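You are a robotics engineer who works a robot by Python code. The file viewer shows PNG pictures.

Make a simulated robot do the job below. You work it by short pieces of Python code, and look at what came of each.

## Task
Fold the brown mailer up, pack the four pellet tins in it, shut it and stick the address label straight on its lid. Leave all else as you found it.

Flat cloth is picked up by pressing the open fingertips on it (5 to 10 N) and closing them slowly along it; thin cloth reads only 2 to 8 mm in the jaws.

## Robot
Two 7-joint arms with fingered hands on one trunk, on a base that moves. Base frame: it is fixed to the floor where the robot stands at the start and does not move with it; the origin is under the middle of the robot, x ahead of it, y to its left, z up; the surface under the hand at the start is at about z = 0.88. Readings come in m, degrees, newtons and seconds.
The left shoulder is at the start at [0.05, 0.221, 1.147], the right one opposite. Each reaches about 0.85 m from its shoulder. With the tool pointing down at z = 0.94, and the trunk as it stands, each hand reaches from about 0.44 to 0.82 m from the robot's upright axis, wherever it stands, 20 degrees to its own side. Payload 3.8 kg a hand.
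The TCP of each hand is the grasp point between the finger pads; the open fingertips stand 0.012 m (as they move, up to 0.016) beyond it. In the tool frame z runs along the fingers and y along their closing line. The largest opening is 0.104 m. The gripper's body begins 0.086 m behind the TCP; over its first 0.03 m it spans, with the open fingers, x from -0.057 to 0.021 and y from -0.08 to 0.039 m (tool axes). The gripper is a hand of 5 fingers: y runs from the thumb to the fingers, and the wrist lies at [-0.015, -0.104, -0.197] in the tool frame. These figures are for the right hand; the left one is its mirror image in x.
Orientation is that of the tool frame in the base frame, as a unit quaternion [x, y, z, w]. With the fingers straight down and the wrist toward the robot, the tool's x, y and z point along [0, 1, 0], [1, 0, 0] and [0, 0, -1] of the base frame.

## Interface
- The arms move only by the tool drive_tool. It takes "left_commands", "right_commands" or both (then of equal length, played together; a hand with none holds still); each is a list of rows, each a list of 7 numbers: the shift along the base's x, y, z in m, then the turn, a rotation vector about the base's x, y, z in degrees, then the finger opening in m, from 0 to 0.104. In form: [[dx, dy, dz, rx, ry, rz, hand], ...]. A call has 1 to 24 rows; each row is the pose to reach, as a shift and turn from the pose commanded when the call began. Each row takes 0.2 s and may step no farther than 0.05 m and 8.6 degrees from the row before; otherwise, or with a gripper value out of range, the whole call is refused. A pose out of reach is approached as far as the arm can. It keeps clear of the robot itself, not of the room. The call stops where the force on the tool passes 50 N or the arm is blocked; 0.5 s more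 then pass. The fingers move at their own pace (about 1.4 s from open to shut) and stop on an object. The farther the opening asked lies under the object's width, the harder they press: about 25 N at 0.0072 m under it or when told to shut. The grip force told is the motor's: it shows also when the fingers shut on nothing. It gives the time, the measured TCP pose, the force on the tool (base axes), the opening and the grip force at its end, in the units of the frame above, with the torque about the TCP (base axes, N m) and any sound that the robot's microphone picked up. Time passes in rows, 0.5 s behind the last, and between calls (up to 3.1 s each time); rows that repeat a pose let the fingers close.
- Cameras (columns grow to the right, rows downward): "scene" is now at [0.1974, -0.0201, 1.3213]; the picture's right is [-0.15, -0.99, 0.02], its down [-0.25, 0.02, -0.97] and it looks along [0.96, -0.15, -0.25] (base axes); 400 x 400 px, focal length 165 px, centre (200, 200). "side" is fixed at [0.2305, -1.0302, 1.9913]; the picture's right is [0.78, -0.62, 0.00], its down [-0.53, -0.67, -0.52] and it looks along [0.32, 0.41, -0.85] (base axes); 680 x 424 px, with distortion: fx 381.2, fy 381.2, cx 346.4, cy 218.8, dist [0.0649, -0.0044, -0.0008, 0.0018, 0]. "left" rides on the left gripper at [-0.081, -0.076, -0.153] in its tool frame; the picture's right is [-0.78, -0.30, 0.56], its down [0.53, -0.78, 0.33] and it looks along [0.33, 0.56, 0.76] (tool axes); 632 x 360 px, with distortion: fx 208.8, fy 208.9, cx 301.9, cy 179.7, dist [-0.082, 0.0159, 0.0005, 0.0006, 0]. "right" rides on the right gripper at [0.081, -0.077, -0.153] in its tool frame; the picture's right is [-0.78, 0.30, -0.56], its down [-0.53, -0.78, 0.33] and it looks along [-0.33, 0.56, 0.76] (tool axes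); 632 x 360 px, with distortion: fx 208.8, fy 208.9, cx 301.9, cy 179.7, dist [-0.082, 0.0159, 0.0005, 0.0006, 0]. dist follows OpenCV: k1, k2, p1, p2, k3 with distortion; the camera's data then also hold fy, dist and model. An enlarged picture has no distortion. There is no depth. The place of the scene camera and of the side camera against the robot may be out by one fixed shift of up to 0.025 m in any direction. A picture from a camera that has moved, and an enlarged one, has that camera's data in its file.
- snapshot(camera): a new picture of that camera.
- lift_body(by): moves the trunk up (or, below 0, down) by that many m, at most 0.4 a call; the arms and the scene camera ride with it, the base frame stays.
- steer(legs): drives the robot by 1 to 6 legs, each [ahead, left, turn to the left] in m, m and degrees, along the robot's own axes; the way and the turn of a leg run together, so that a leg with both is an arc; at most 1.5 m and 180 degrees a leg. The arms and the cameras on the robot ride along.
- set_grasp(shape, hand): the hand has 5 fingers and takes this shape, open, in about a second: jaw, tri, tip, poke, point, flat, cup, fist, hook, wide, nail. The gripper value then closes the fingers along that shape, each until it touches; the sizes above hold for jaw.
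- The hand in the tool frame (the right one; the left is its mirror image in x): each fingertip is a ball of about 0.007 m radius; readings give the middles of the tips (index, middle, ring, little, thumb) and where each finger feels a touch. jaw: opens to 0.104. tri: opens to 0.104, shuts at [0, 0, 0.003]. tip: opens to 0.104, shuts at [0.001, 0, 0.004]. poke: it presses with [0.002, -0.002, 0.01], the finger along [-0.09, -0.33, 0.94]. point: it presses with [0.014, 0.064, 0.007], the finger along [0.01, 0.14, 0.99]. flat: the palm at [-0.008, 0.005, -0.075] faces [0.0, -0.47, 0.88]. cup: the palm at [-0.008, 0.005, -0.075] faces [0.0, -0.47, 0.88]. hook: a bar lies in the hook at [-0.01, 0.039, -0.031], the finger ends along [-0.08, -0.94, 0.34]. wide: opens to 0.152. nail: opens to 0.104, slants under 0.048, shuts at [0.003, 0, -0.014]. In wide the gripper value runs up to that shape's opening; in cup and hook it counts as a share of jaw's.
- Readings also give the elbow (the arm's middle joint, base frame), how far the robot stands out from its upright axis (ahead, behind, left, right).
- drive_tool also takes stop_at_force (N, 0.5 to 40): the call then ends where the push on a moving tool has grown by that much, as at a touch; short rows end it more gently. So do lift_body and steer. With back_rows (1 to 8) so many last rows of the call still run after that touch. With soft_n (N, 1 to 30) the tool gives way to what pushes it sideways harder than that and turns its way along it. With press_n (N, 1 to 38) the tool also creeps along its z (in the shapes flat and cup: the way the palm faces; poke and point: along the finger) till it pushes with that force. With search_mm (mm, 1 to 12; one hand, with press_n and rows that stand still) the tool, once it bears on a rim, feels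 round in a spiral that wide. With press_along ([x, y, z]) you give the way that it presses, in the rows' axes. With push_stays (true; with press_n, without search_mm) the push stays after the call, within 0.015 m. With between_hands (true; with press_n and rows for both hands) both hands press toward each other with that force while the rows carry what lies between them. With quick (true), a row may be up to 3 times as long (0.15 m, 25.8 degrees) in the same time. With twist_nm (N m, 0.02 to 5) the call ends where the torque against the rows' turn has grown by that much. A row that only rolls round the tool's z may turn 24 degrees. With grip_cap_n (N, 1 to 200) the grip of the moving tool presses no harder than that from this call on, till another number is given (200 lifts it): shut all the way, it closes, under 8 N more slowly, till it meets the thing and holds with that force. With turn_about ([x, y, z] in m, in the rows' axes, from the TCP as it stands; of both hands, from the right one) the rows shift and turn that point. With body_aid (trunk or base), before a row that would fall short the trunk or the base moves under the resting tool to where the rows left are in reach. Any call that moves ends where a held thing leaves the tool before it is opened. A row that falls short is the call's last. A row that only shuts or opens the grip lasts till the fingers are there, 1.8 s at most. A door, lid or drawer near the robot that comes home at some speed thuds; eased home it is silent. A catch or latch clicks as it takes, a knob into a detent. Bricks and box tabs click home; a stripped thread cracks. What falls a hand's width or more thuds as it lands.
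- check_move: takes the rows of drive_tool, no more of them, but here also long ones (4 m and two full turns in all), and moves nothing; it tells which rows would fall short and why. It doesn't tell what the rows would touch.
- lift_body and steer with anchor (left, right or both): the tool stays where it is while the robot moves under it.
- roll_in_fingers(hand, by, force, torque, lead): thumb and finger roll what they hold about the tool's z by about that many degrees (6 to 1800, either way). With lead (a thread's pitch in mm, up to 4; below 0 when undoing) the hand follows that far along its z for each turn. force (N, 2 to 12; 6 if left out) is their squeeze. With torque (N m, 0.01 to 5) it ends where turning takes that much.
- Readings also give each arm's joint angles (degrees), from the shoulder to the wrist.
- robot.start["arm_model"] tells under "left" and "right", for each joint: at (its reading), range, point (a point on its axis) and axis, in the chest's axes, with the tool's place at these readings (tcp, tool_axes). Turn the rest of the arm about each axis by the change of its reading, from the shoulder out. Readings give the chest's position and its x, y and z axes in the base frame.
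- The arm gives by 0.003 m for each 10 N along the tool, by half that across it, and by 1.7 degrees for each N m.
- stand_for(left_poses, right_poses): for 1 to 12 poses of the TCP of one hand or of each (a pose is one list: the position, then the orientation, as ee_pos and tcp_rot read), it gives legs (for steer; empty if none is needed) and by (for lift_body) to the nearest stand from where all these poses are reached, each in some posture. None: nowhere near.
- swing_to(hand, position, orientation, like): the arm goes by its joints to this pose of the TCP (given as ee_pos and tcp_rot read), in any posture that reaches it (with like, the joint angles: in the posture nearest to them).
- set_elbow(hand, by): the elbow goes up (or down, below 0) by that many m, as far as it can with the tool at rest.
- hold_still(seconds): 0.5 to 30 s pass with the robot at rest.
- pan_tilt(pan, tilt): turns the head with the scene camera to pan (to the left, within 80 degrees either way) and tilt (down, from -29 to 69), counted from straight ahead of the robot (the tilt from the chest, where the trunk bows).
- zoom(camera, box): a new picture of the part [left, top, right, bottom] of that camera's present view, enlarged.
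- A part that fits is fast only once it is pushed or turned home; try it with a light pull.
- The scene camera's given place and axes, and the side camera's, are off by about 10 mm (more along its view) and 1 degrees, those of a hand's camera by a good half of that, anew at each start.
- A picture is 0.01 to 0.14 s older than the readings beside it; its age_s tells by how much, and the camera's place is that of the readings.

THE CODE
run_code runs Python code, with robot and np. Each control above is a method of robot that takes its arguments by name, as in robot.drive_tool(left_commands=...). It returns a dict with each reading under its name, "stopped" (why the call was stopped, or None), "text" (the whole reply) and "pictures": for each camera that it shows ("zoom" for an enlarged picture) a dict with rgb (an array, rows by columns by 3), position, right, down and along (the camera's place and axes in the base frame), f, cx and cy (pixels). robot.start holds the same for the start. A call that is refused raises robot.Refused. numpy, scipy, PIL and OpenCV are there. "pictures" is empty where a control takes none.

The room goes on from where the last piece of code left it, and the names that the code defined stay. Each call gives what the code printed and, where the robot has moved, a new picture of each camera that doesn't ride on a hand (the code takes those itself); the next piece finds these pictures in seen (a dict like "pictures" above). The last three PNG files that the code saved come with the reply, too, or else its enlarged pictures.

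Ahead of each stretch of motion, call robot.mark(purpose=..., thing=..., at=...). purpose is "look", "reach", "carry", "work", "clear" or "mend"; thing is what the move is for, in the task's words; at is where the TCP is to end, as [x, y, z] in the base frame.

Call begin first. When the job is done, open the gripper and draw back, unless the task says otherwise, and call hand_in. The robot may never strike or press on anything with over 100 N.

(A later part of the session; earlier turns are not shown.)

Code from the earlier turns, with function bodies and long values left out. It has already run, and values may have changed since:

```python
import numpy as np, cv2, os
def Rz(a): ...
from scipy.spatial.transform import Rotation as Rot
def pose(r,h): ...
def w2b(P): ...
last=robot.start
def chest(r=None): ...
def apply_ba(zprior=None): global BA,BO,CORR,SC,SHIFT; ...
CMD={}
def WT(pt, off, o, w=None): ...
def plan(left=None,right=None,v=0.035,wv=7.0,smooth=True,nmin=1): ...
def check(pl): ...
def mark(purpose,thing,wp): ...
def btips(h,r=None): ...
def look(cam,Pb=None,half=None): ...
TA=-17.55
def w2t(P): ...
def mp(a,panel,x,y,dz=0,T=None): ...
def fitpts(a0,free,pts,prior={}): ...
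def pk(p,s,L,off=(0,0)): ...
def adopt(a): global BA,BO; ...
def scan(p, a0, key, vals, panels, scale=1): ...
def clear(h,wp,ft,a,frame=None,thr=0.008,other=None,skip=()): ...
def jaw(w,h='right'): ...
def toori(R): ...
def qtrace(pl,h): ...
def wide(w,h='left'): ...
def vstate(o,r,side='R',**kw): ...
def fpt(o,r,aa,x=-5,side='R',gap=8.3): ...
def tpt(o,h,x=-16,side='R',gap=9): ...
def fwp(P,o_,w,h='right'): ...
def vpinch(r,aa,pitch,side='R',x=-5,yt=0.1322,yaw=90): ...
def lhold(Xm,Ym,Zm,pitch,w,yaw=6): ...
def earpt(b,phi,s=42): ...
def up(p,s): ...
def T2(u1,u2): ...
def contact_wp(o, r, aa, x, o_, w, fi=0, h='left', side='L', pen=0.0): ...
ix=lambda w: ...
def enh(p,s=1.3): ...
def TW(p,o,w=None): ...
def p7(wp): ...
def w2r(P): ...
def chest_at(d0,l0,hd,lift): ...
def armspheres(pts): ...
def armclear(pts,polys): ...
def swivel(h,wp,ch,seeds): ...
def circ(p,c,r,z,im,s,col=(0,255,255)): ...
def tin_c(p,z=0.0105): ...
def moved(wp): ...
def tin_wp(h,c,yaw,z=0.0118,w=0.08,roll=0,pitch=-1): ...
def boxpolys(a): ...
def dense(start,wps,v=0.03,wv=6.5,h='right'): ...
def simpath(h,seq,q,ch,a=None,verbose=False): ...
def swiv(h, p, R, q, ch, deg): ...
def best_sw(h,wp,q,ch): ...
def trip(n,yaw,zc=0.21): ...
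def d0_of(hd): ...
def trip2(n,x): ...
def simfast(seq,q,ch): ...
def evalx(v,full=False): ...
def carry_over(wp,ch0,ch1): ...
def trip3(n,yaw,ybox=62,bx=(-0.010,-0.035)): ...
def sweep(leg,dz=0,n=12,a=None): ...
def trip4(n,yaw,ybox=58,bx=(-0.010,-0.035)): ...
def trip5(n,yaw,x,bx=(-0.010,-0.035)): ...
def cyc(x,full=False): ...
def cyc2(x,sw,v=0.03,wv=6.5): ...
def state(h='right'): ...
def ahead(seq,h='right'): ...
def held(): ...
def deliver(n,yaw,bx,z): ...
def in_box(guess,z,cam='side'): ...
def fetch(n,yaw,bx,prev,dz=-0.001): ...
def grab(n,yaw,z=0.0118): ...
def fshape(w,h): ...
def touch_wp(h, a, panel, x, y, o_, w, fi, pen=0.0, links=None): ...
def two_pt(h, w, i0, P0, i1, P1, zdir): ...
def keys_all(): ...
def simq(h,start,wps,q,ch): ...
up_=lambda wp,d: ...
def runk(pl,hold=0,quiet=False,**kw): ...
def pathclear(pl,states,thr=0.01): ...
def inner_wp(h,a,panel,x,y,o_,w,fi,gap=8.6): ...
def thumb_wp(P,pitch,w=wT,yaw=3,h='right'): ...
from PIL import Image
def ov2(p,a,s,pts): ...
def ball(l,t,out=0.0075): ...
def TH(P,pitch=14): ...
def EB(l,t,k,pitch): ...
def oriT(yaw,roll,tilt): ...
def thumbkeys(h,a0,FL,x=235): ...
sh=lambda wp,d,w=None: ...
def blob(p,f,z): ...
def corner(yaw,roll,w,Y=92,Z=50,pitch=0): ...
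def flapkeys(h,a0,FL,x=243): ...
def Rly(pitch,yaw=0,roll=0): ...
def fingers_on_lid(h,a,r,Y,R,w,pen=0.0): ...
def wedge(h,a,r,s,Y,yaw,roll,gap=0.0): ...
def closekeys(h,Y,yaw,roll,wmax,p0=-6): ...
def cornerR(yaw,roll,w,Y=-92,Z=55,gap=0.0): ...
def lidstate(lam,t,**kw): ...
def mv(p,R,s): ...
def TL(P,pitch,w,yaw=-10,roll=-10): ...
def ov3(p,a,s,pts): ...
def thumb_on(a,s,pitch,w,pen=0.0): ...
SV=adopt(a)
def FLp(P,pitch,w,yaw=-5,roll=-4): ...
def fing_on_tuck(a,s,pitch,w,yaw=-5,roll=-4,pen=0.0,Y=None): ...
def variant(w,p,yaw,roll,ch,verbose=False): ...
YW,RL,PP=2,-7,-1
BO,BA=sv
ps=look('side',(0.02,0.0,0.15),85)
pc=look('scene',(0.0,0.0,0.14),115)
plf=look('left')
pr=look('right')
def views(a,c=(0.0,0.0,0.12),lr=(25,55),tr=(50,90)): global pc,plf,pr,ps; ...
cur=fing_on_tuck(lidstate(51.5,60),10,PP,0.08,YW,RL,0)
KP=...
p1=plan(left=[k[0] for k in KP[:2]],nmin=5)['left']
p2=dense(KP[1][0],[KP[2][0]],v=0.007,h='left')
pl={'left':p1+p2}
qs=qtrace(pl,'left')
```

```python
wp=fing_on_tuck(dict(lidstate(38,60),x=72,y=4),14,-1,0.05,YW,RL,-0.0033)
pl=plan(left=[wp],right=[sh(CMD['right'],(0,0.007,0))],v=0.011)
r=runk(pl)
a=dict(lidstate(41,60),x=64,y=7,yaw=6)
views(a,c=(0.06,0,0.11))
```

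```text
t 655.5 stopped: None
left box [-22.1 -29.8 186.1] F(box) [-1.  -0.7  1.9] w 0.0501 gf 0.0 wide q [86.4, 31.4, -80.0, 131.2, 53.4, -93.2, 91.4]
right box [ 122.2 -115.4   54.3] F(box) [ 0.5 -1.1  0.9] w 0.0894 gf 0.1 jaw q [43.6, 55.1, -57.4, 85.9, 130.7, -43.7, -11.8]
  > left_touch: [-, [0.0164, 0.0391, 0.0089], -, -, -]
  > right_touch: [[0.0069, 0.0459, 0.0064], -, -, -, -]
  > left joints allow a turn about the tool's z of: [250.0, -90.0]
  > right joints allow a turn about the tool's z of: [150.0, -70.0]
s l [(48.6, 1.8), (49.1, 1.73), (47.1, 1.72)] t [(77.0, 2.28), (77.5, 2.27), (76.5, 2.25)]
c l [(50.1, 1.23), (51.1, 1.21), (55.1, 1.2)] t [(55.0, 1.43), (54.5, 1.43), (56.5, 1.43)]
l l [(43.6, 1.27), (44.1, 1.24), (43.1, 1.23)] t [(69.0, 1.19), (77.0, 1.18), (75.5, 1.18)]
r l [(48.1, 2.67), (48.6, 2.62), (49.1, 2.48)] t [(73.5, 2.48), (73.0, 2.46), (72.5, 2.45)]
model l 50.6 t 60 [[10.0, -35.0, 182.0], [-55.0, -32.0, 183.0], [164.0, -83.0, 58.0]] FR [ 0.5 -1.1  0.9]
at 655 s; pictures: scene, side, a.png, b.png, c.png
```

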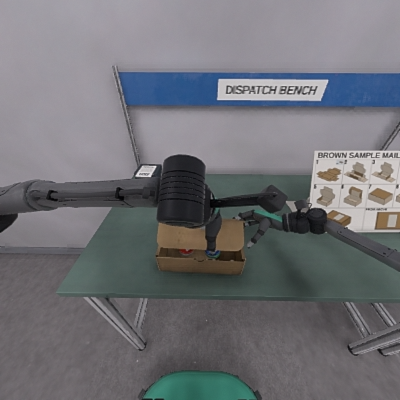

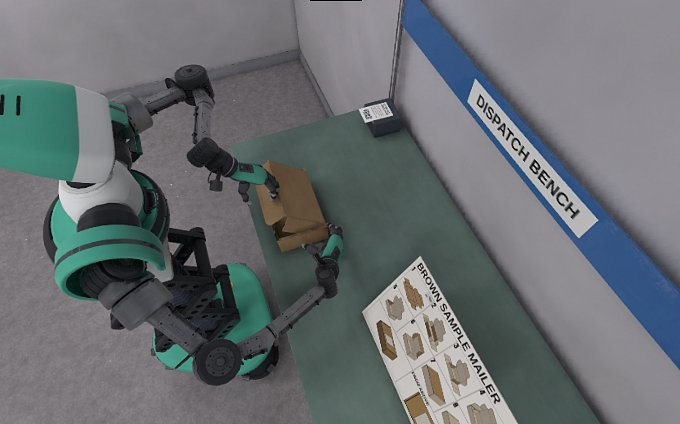

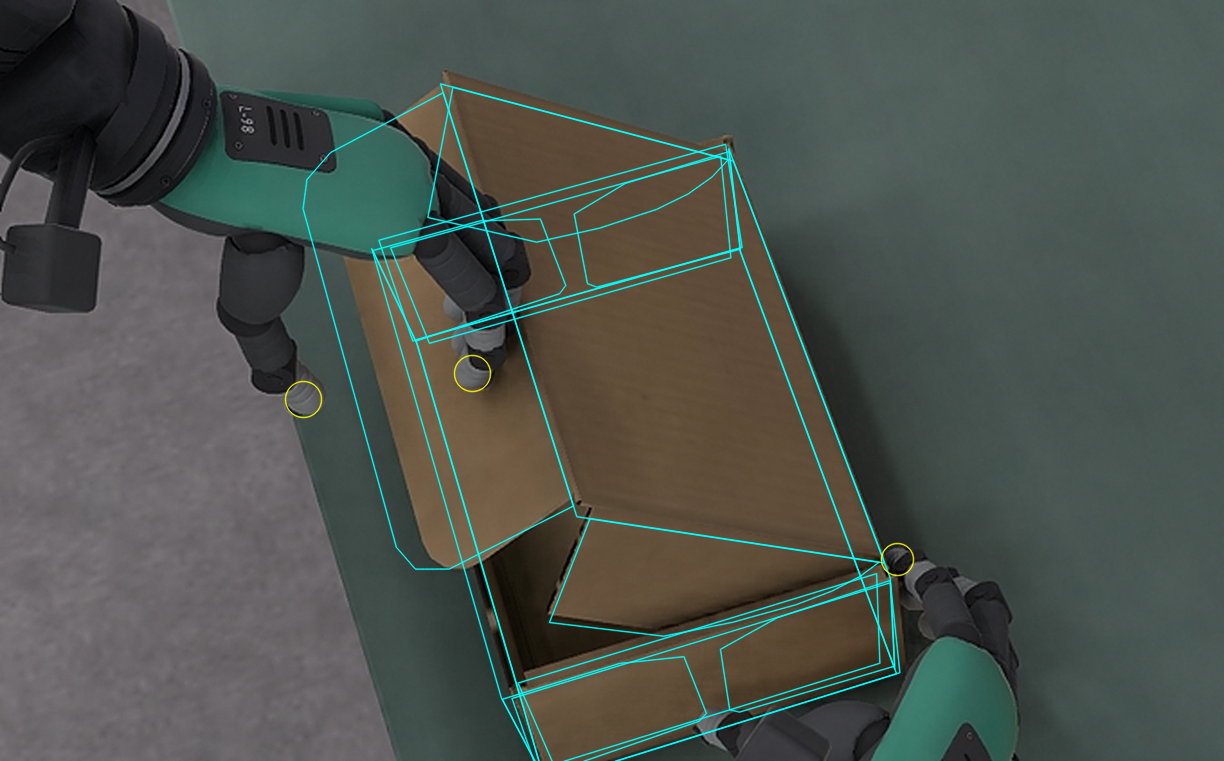

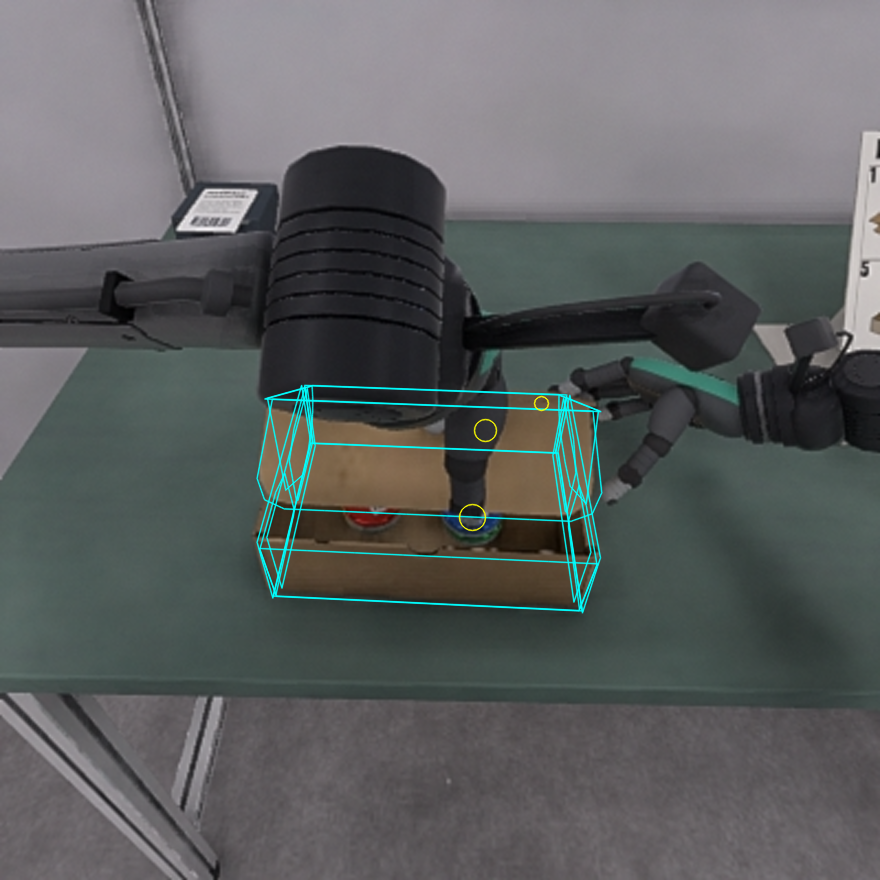

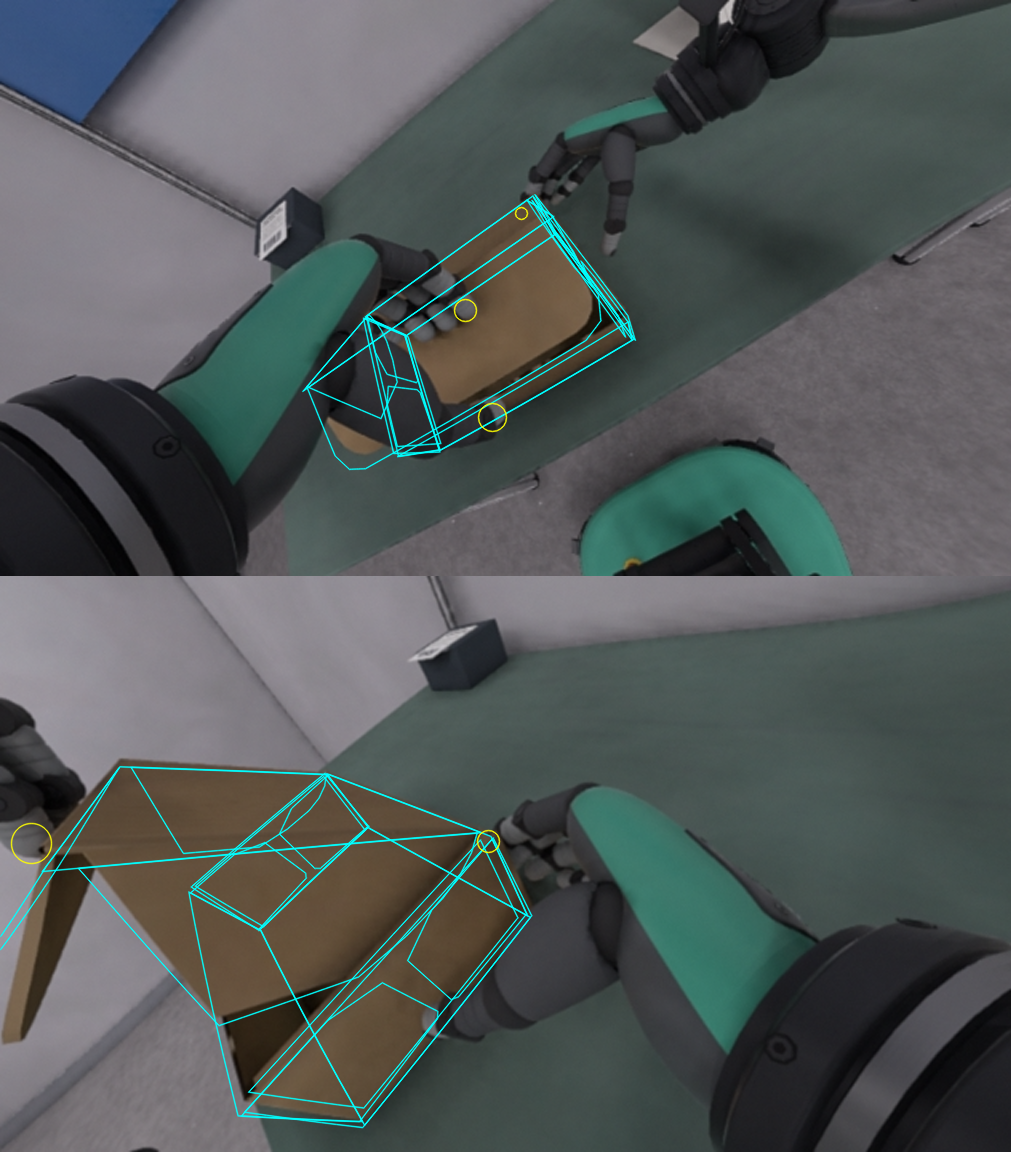

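```python
pts=pk(ps,1.8,[(445,72,'l',308,111),(575,499,'t',308,-106),(552,615,'dR',278,-178),(510,685,'f',-154.5,-118.5),(731,139,'oL',79.5,198.5),(904,668,'base',78,-121)])
pts+=pk(pc,2.2,[(271,595,'base',-78,121),(582,609,'base',-78,-121),(255,539,'f',-154.5,118.5),(597,555,'f',-154.5,-118.5)])
pts+=pk(pr,1.6,[(120,760,'l',308,111),(245,1099,'f',-154.5,-118.5),(53,855,'t',308,-106)],off=(0,576))
a=fitpts(dict(lidstate(42,75),x=64,y=10,yaw=6),['x','y','yaw','l','dR'],pts)
for nm,p in (('s',ps),('c',pc),('l',plf),('r',pr)):
    print(nm,'t',scan(p,a,'t',np.arange(55,95,0.5),['t']))
a['t']=75;a['dR']=91;SV=adopt(a);print(w2t(BO),BA-TA,np.round(btips('left')*1000),np.round(btips('right')*1000),180-SV['b']-SV['l'])
PT=list(btips('left')[[0,4]])
Image.fromarray(ov3(ps,SV,1.8,PT)).save('/tmp/a.png');Image.fromarray(np.vstack([ov3(plf,SV,1.6,PT),ov3(pr,SV,1.6,PT)])).save('/tmp/c.png')
```

```text
{'x': 66.7, 'y': 9.7, 'yaw': 6.0, 'l': 50.4, 'dR': 91.1} err [2.  2.1 1.2 2.5 0.3 1.3 2.  2.9 4.1 4.3 2.6 2.2 1.4]
s t [(71.5, 3.09), (72.0, 3.07), (72.5, 3.04)]
c t [(64.0, 1.04), (63.5, 1.04), (63.0, 1.04)]
l t [(76.0, 1.61), (75.5, 1.61), (74.0, 1.6)]
r t [(72.5, 4.22), (73.0, 4.18), (72.0, 4.07)]
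[0.1421 0.0869 0.    ] -1.7575383243542362 [[ -61.  -38.  182.]
 [ -59.  -22.  180.]
 [ -58.   -4.  182.]
 [ -54.   11.  192.]
 [-126.  -29.  183.]] [[  87. -103.   58.]
 [  90. -111.   43.]
 [  96. -122.   32.]
 [ 101. -143.   27.]
 [  -8. -150.   53.]] 41.27071689248243
at 655 s; pictures: a.png, c.png
```

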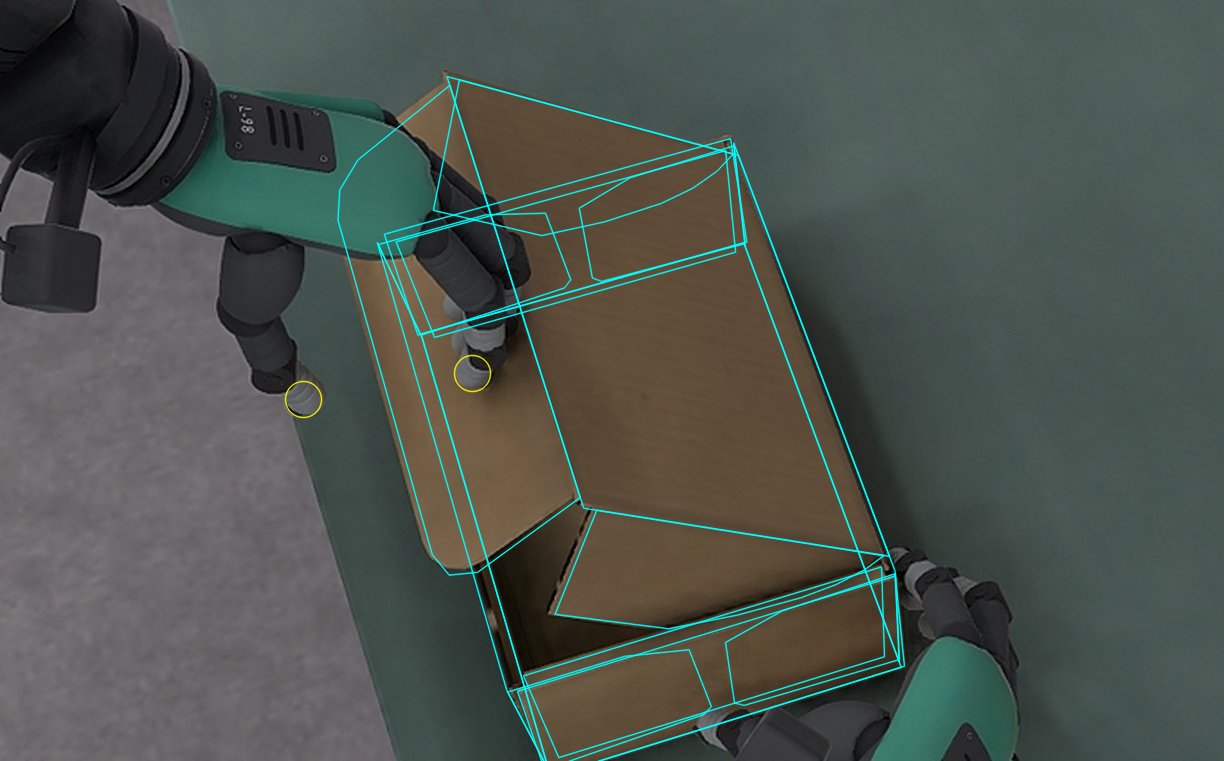

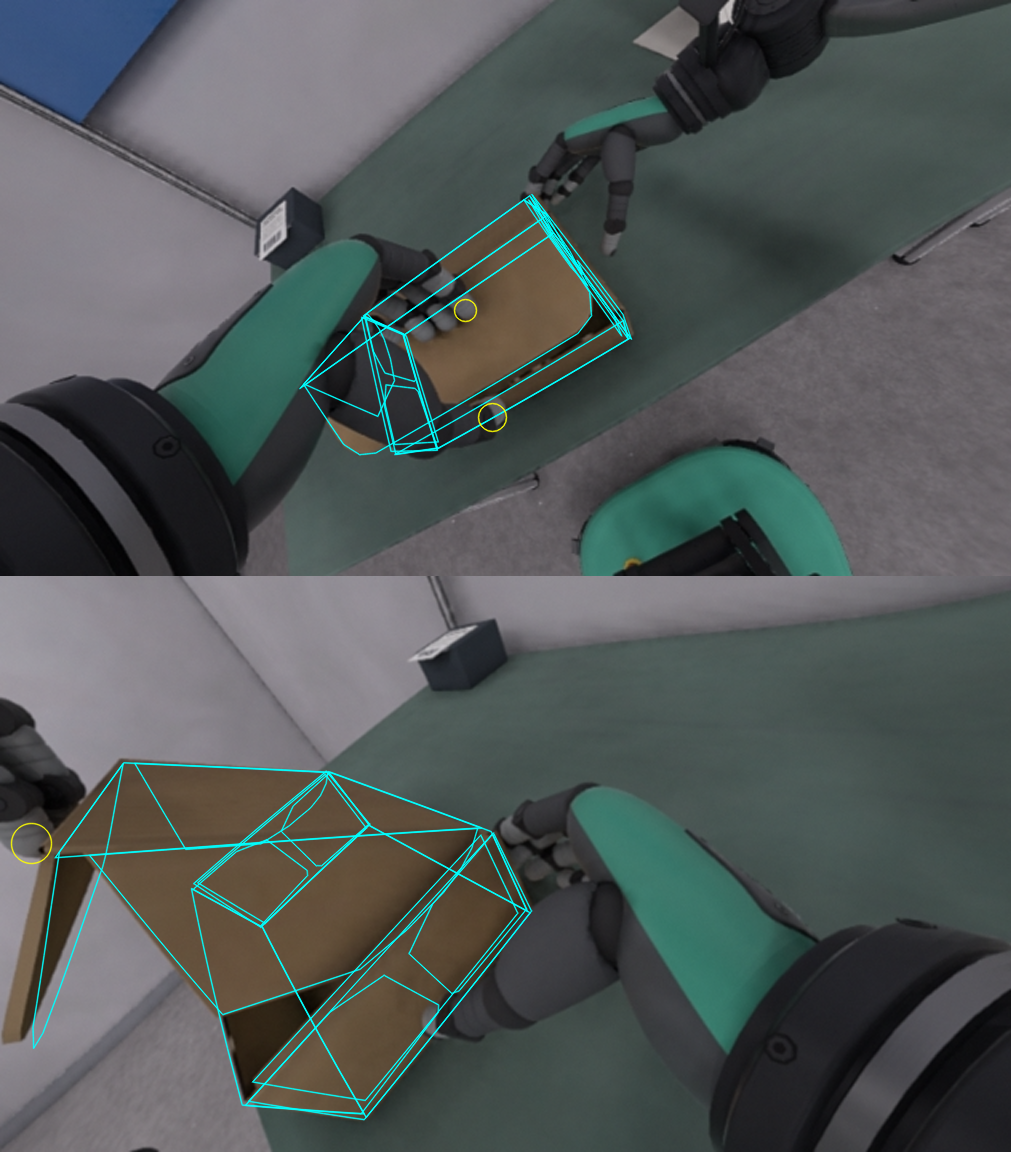

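```python
SV.update(t=72);S5=dict(SV);print(toori(Rz(-BA)@CMD['right'][1]))
Lnow=[pose(last,'left')[0],CMD['left'][1],0.05]
def holdR(yaw,roll,tilt,Y,r_,w=0.09,pen=0.0): return touch_wp('right',S5,'l',155+r_/SC,Y/SC,oriT(yaw,roll,tilt),w,0,pen=pen,links=('index','middle','ring','little'))
for args in((26,58,0,-82,85),(30,52,15,-80,80),(32,50,25,-80,78),(34,45,20,-78,78),(30,55,30,-82,75)):
    wp,g,lk=holdR(*args);print(args,np.round(w2b(wp[0])*1000),lk,round(g*1000,1),clear('right',wp,jaw(0.09),S5,thr=0.016,other=('left',Lnow,wide(0.05))))
    o,qs=simpath('right',dense(CMD['right'],[wp]),np.array(last['right_joint angles']),chest());print('    ',np.round(o[:,0].max(),4),np.round(o[:,1:3].min(0)*1000),np.round(qs[-1]))
```

```text
[24. -0. 58.]
(26, 58, 0, -82, 85) [ -12. -110.  148.] ring3 22.3 {'little3-l': 6, 'ring2-l': 9, 'ring3-l': 0, 'middle3-l': 5, 'index3-l': 14, 'little3-dR': 6, 'ring3-dR': 6, 'ring2-dR': 9}
     0.0 [140. 122.] [ 48.  68. -58. 108. 128. -40.   4.]
(30, 52, 15, -80, 80) [ -11. -111.  127.] middle3 12.2 {'little3-l': 10, 'ring2-l': 10, 'ring3-l': 0, 'middle3-l': 0, 'index2-l': 14, 'middle2-l': 13, 'index3-l': 4, 'little3-dR': 10, 'ring3-dR': 7, 'ring2-dR': 10, 'thumb3-dR': 16}
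     0.0 [143. 125.] [ 45.  69. -56. 112. 122. -33. -10.]
(32, 50, 25, -80, 78) [  -7. -113.  118.] middle3 9.0 {'little3-l': 15, 'ring2-l': 12, 'ring3-l': 3, 'middle3-l': 0, 'index2-l': 10, 'middle2-l': 13, 'index3-l': 0, 'little3-dR': 15, 'ring3-dR': 9, 'ring2-dR': 12, 'thumb3-oR': 15}
     0.0 [140. 122.] [ 40.  70. -54. 114. 121. -27. -22.]
(34, 45, 20, -78, 78) [  -8. -112.  122.] middle3 9.0 {'little3-l': 16, 'ring2-l': 13, 'ring3-l': 4, 'middle3-l': 0, 'index2-l': 11, 'middle2-l': 14, 'index3-l': 0, 'little3-dR': 16, 'ring3-dR': 10, 'ring2-dR': 14}
     0.0 [141. 123.] [ 48.  70. -59. 115. 112. -31. -10.]
(30, 55, 30, -82, 75) [  -4. -113.  111.] middle3 8.8 {'little3-l': 14, 'ring2-l': 11, 'ring3-l': 3, 'middle3-l': 0, 'index2-l': 9, 'middle2-l': 13, 'index3-l': 0, 'thumb3-efR': 12, 'little3-dR': 14, 'ring2-dR': 11, 'ring3-dR': 8, 'middle3-dR': 15, 'index2-dR': 15, 'thumb3-oR': 8, 'thumb3-iR': 14}
     0.0 [138. 120.] [ 31.  67. -47. 111. 131. -27. -36.]
at 655 s; pictures: none, as the robot has not moved
```

```python
RC=list(CMD['right']);RH=holdR(31,52,15,-81,80,pen=0.001)[0]
Rmid=Rot.from_matrix([RC[1],RH[1]]).mean().as_matrix()
h1=WT((0.098,-0.1,0.098),jaw(0.09)[0],Rz(-BA)@Rmid,0.09);h2=sh(RH,(0.036,-0.006,0.006));h3=sh(RH,(0.007,0,0.008))
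pl=plan(right=[sh(RC,(0.007,0,0.012)),h1,h2,h3,RH],v=0.02);print(len(pl['right']));pathclear(pl,S5,0.007);qtrace(pl,'right')
YW,RL,YF=-8,-7,-60
S6=lidstate(41.3,60)
wA,pA=wedge('left',lidstate(40,60),134,55,YF,YW,RL,6);print(pA,wA[2],np.round(w2b(wA[0])*1000))
hop=[FLp((-0.05,-0.044,0.197),-1,0.054,-5,-7),FLp((-0.024,-0.055,0.197),-1,0.06,-7,-7),sh(wA,(0.002,0,0.006)),wA]
pH=dense(CMD['left'],hop,v=0.014,h='left');print(len(pH))
for wp in pH: print(np.round(w2b(wp[0])*1000),clear('left',wp,wide(wp[2]),S6,thr=0.008,other=('right',RH,jaw(0.09))))
```

```text
7
0 {'right': {'index3-b': 7}}
6 {'right': {'ring3-l': -1, 'middle3-l': -1, 'index3-l': 3, 'ring3-dR': 6}}
right 7 rows worst 0.0 qmin [ 45  55 -57  86 122 -45 -13] qmax [ 49  69 -56 111 130 -34 -11] end [ 45  69 -56 111 123 -34 -11] maxstep 6.0
-1.1778246497652245 0.06499999999999999 [-54. -48. 175.]
5
[-85. -34. 200.] {}
[-73. -39. 200.] {'ring3-l': 6, 'middle3-l': 5, 'index3-l': 7, 'ring3-t': 6, 'middle3-t': 5, 'index3-t': 7}
[-60. -44. 200.] {}
[-53. -47. 189.] {'middle3-l': 7, 'index3-l': 8}
[-54. -48. 175.] {'ring3-l': 0, 'middle3-l': -4, 'index3-l': -3, 'thumb3-t': 2}
at 655 s; pictures: none, as the robot has not moved
```

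```python
pR=pl['right'];n1_=len(pR)
pl2={'right':pR+[pR[-1]]*len(pH),'left':[list(CMD['left'])]*n1_+pH}
qtrace(pl2,'left')
mark('work','mailer lid',wA)
r=runk(pl2)
views(lidstate(40,60),c=(0.0,-0.02,0.11))
```

```text
left 12 rows worst 0.0 qmin [ 85  29 -81 123  52 -93  83] qmax [ 88  31 -78 131  56 -86  91] end [ 85  29 -81 123  52 -86  84] maxstep 3.0
t 658.4 stopped: None
right box [ -13.5 -111.1  126.7] F(box) [ 1.  -0.5  0.8] w 0.0894 gf 0.1 jaw q [44.6, 68.7, -56.2, 111.1, 122.3, -33.7, -11.3]
left box [-55.5 -45.5 176.9] F(box) [ 0.7 -0.5  1.6] w 0.0638 gf 0.1 wide q [84.8, 29.4, -80.3, 123.0, 52.1, -87.1, 83.1]
  > left_touch: [[-0.0063, 0.0363, 0.0079], [0.015, 0.0396, 0.0121], -, -, -]
  > right_touch: [-, [-0.0129, 0.0477, 0.0081], -, -, -]
  > left joints allow a turn about the tool's z of: [230.0, -100.0]
  > right joints allow a turn about the tool's z of: [200.0, -160.0]
s l [(51.6, 1.85), (52.1, 1.7), (51.1, 1.69)] t [(53.5, 1.6), (54.0, 1.59), (53.0, 1.59)]
c l [(50.6, 1.61), (50.1, 1.58), (51.1, 1.54)] t [(52.0, 1.66), (51.5, 1.65), (51.0, 1.65)]
l l [(42.1, 1.29), (42.6, 1.29), (39.6, 1.28)] t [(67.5, 1.69), (66.5, 1.69), (67.0, 1.68)]
r l [(51.1, 1.79), (50.6, 1.65), (51.6, 1.54)] t [(55.0, 2.0), (55.5, 1.99), (54.5, 1.94)]
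model l 51.6 t 60 [[-17.0, -57.0, 173.0], [-95.0, -40.0, 175.0], [25.0, -78.0, 140.0]] FR [ 1.  -0.5  0.8]
at 658 s; pictures: scene, side, a.png, b.png, c.png
```

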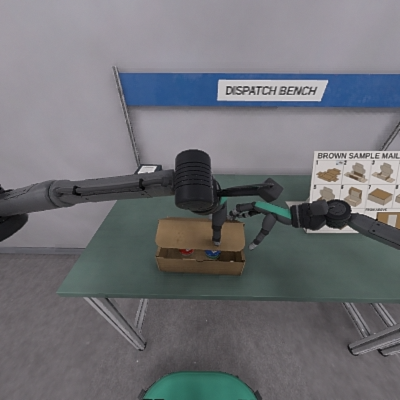

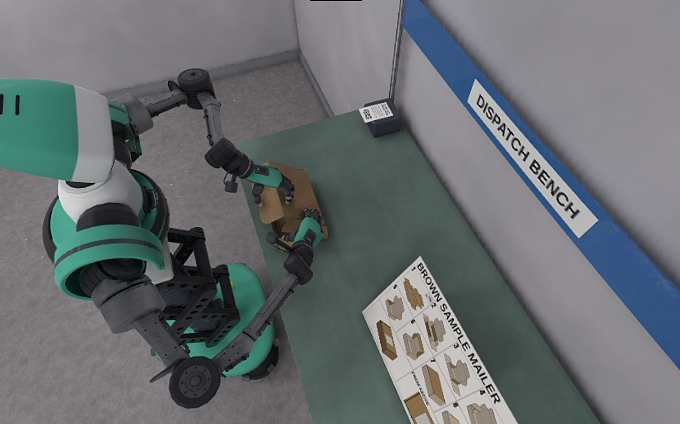

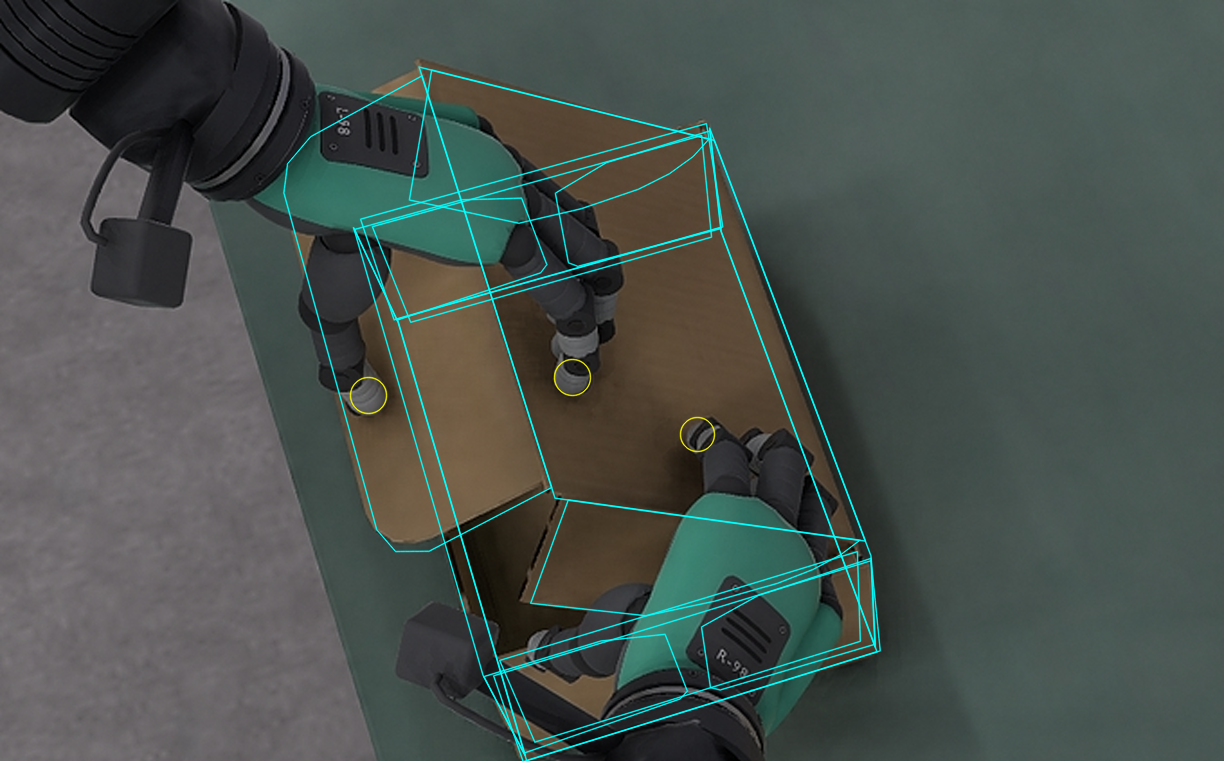

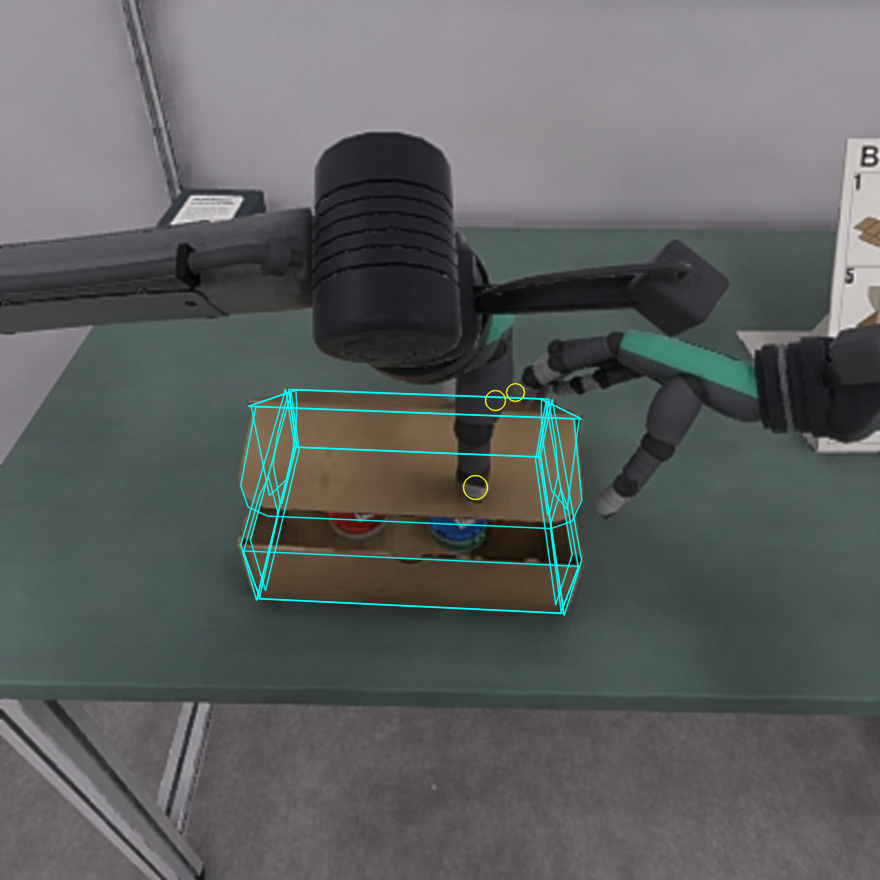

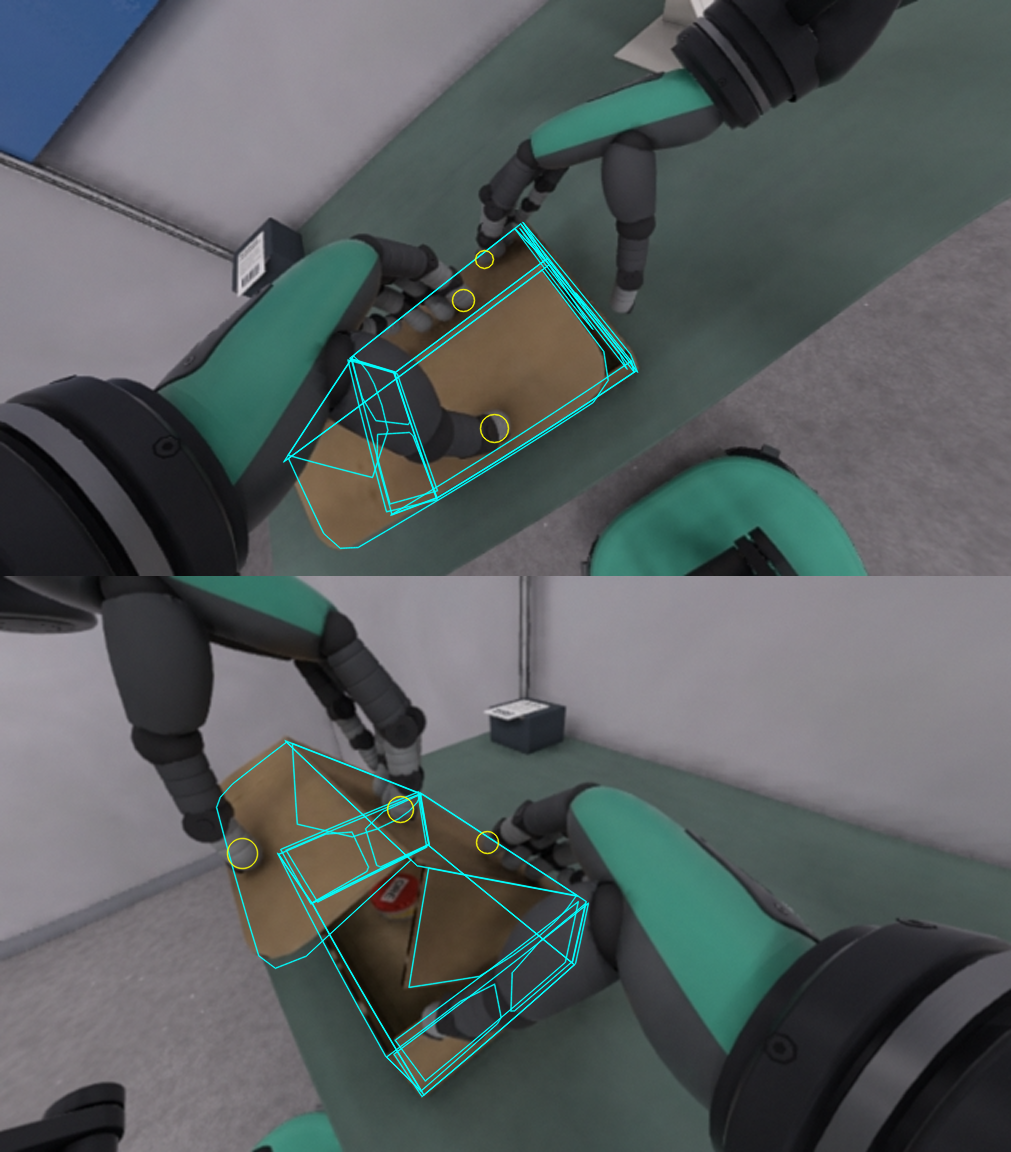

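```python
SV=adopt(dict(SV,x=-1.2));SV.update(l=51.3,t=55)
YF=-58
KW=[]
for lam,t,r_,s_,g_ in((38.5,55,134,54,2),(37.5,70,135,53,0),(36.5,88,137,53,-1),(35.5,105,138,53,-1.5)):
    a_=lidstate(lam,t);wp,p_=wedge('left',a_,r_,s_,YF,YW,RL,g_);KW.append((wp,a_));print(lam,t,round(p_),round(wp[2],4),np.round(w2b(wp[0])*1000),clear('left',wp,wide(wp[2]),a_,thr=0.008))
RC2=sh(RC,(-0.0015,0.006,0))
pR=plan(right=[h3,h2,sh(h1,(0,0.004,0)),sh(RC2,(0.008,0,0.012)),RC2],v=0.024)['right'];pathclear({'right':pR},S5,0.006)
pA=dense(CMD['left'],[KW[0][0]],v=0.004,h='left');pB=dense(KW[0][0],[k[0] for k in KW[1:]],v=0.007,wv=4.5,h='left');print(len(pR),len(pA),len(pB))
pl={'right':pR+[pR[-1]]*len(pB),'left':pA+[pA[-1]]*(len(pR)-len(pA))+pB}
qtrace(pl,'left')
mark('work','mailer lid tuck flap',KW[-1][0])
r=runk(pl)
views(lidstate(35.5,105),c=(0.0,-0.02,0.10))
```

```text
38.5 55 -1 0.063 [-56. -46. 172.] {'ring3-l': 3, 'middle3-l': -1, 'index3-l': 0, 'thumb3-t': 1}
37.5 70 13 0.0585 [-55. -47. 163.] {'ring3-l': 4, 'middle3-l': 0, 'index3-l': 0, 'thumb3-t': -1}
36.5 88 30 0.0535 [-54. -47. 154.] {'ring3-l': 5, 'middle3-l': 1, 'index3-l': 0, 'thumb3-t': -2}
35.5 105 45 0.0485 [-49. -47. 146.] {'ring3-l': 5, 'middle3-l': 2, 'index3-l': 0, 'thumb3-t': -2}
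5 {'right': {'middle3-b': 2, 'index2-b': 3, 'index3-b': -1, 'index2-ebR': 4, 'index2-oR': 5}}
6 2 11
left 17 rows worst 0.0001 qmin [  81   26 -111  123  -17  -97   83] qmax [ 84  30 -81 134  51 -86 102] end [  81   26 -111  132  -17  -97  102] maxstep 7.0
t 662.3 stopped: None
right box [  38.5 -124.6   54.6] F(box) [ 1.2  0.8 -0.3] w 0.0894 gf 0.0 jaw q [43.2, 54.9, -57.2, 86.8, 129.9, -43.2, -11.2]
left box [-50.5 -45.5 148.1] F(box) [-1.6  0.6  1.5] w 0.0472 gf 0.1 wide q [81.4, 26.0, -111.7, 133.4, -16.9, -97.3, 101.9]
  > left_touch: [-, -, -, -, [0.0054, -0.0311, 0.0111]]
  > right_touch: [[0.0071, 0.0465, 0.0057], -, -, -, -]
  > left joints allow a turn about the tool's z of: [170.0, -80.0]
  > right joints allow a turn about the tool's z of: [150.0, -80.0]
s l [(56.1, 1.65), (56.6, 1.6), (55.6, 1.57)] t [(103.5, 1.92), (104.0, 1.88), (103.0, 1.83)]
c l [(47.6, 1.21), (47.1, 1.18), (48.1, 1.15)] t [(105.5, 1.36), (105.0, 1.36), (104.5, 1.35)]
l l [(54.6, 1.2), (55.1, 1.2), (54.1, 1.17)] t [(110.5, 1.65), (110.0, 1.64), (111.0, 1.63)]
r l [(54.6, 1.36), (55.1, 1.34), (57.1, 1.33)] t [(104.0, 1.31), (104.5, 1.28), (102.0, 1.27)]
model l 56.1 t 105 [[-27.0, -56.0, 167.0], [-69.0, -42.0, 124.0], [83.0, -97.0, 59.0]] FR [ 1.2  0.8 -0.3]
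at 663 s; pictures: scene, side, a.png, b.png, c.png
```

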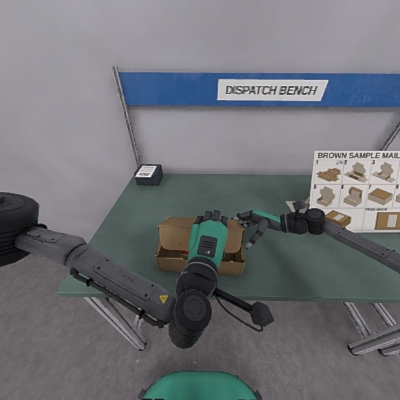

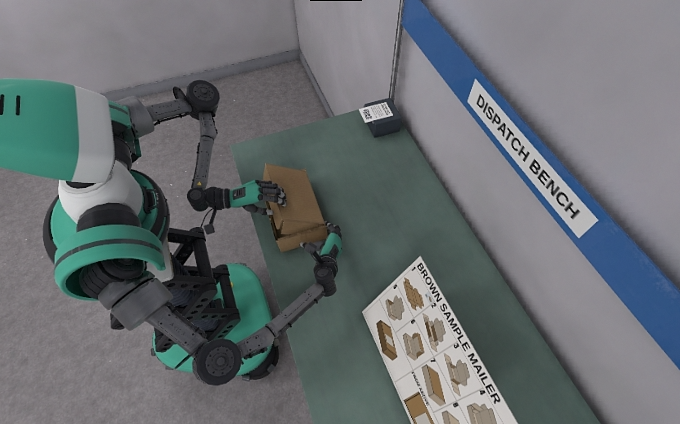

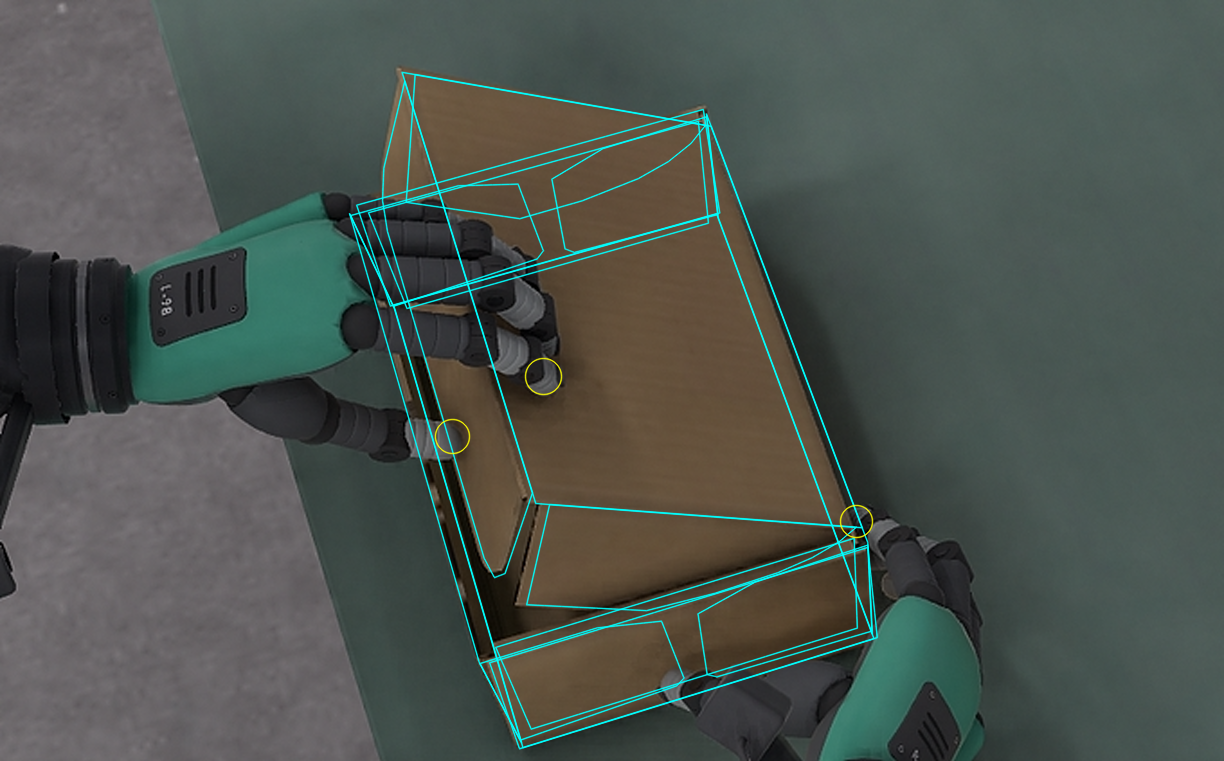

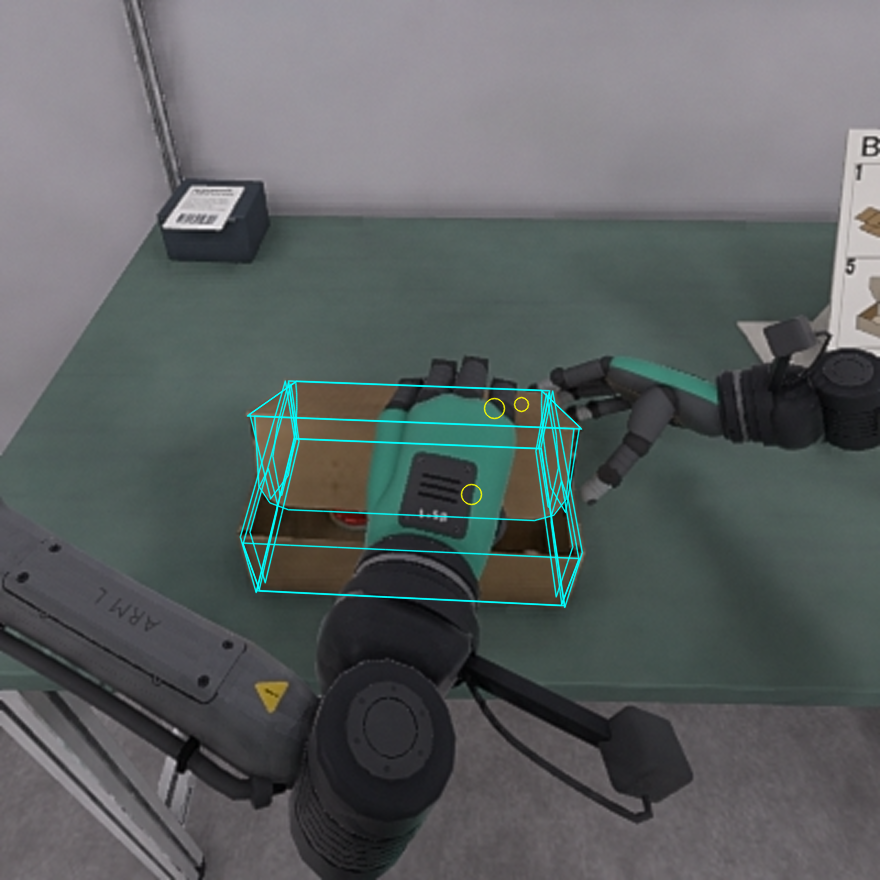

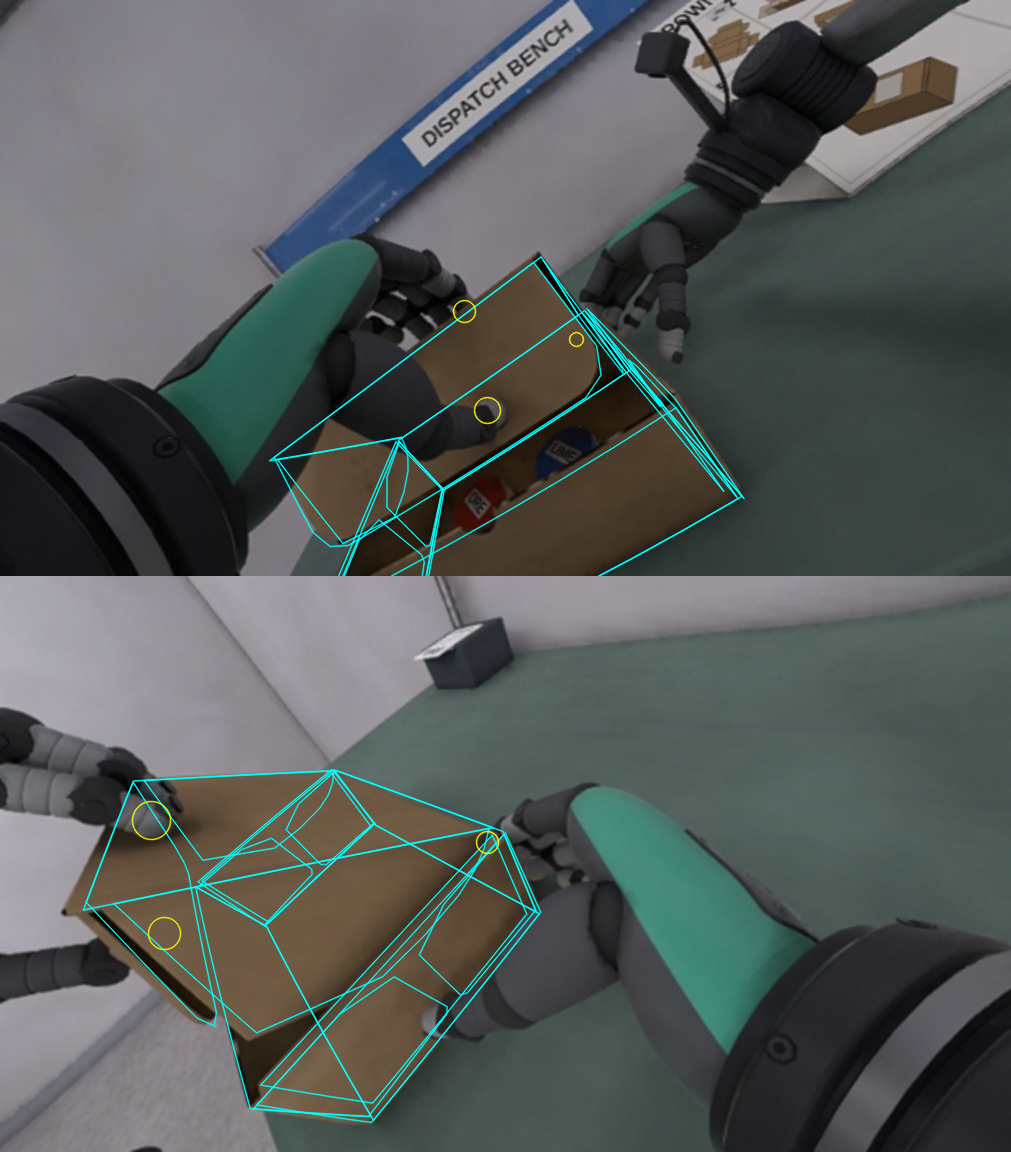

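```python
KW=[]
for lam,t,r_,s_,g_ in((30,106,138,50,-1),(25,105,138,45,-1),(21.5,102,138,41,-0.5)):
    a_=lidstate(lam,t);wp,p_=wedge('left',a_,r_,s_,YF,YW,RL,g_);KW.append((wp,a_));print(lam,t,round(p_),round(wp[2],4),np.round(w2b(wp[0])*1000),np.round(mp(a_,'t',380,0)*1000),clear('left',wp,wide(wp[2]),a_,thr=0.012))
pl=plan(left=[k[0] for k in KW],v=0.007);qtrace(pl,'left')
r=runk(pl,stop_at_force=8)
views(KW[-1][1],c=(0.0,-0.0,0.09))
```

```text
30 106 50 0.0455 [-54. -48. 135.] [-71.   0.  86.] {'little3-l': 10, 'ring3-l': 5, 'middle3-l': 2, 'index2-l': 9, 'index3-l': 0, 'little3-t': 11, 'thumb3-t': -2, 'index2-t': 10, 'index3-t': 9}
25 105 52 0.0415 [-59. -48. 126.] [-72.   0.  73.] {'little3-l': 10, 'ring3-l': 5, 'middle3-l': 2, 'index2-l': 10, 'index3-l': 0, 'little3-t': 12, 'thumb3-t': -2, 'index2-t': 11, 'index3-t': 9}
21.5 102 51 0.039 [-62. -48. 120.] [-75.   0.  64.] {'thumb3-f': 9, 'little3-l': 11, 'ring3-l': 5, 'middle3-l': 1, 'index2-l': 12, 'index3-l': 0, 'thumb3-t': -1, 'index3-t': 10}
left 5 rows worst 0.0002 qmin [  78   22 -119  129  -28 -101  103] qmax [  80   25 -114  132  -21  -98  105] end [  78   22 -119  129  -28 -101  105] maxstep 4.0
t 664.4 stopped: None
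left box [-65.  -46.5 122. ] F(box) [-2.2  0.3  1.8] w 0.0382 gf 0.1 wide q [78.0, 22.4, -118.8, 130.0, -27.9, -102.1, 104.6]
  > left_touch: [[-0.0077, 0.0227, 0.0056], [0.0097, 0.0208, 0.004], -, -, [0.0039, -0.0234, 0.01]]
  > right_touch: [[0.0058, 0.0473, 0.0061], -, -, -, -]
  > left joints allow a turn about the tool's z of: [160.0, -90.0]
s l [(68.1, 1.45), (68.6, 1.44), (67.6, 1.37)] t [(103.5, 1.6), (103.0, 1.58), (104.0, 1.52)]
c l [(68.1, 1.54), (68.6, 1.54), (67.6, 1.48)] t [(114.0, 1.29), (114.5, 1.28), (113.0, 1.27)]
l l [(66.6, 1.42), (66.1, 1.39), (67.1, 1.39)] t [(110.5, 1.42), (110.0, 1.42), (109.5, 1.4)]
r l [(68.6, 1.6), (69.1, 1.56), (68.1, 1.51)] t [(107.5, 1.18), (108.0, 1.18), (105.0, 1.17)]
model l 70.1 t 102 [[-46.0, -57.0, 140.0], [-79.0, -44.0, 103.0], [83.0, -99.0, 57.0]] FR [ 0.3 -0.3  0.1]
at 664 s; pictures: scene, side, a.png, b.png, c.png
```

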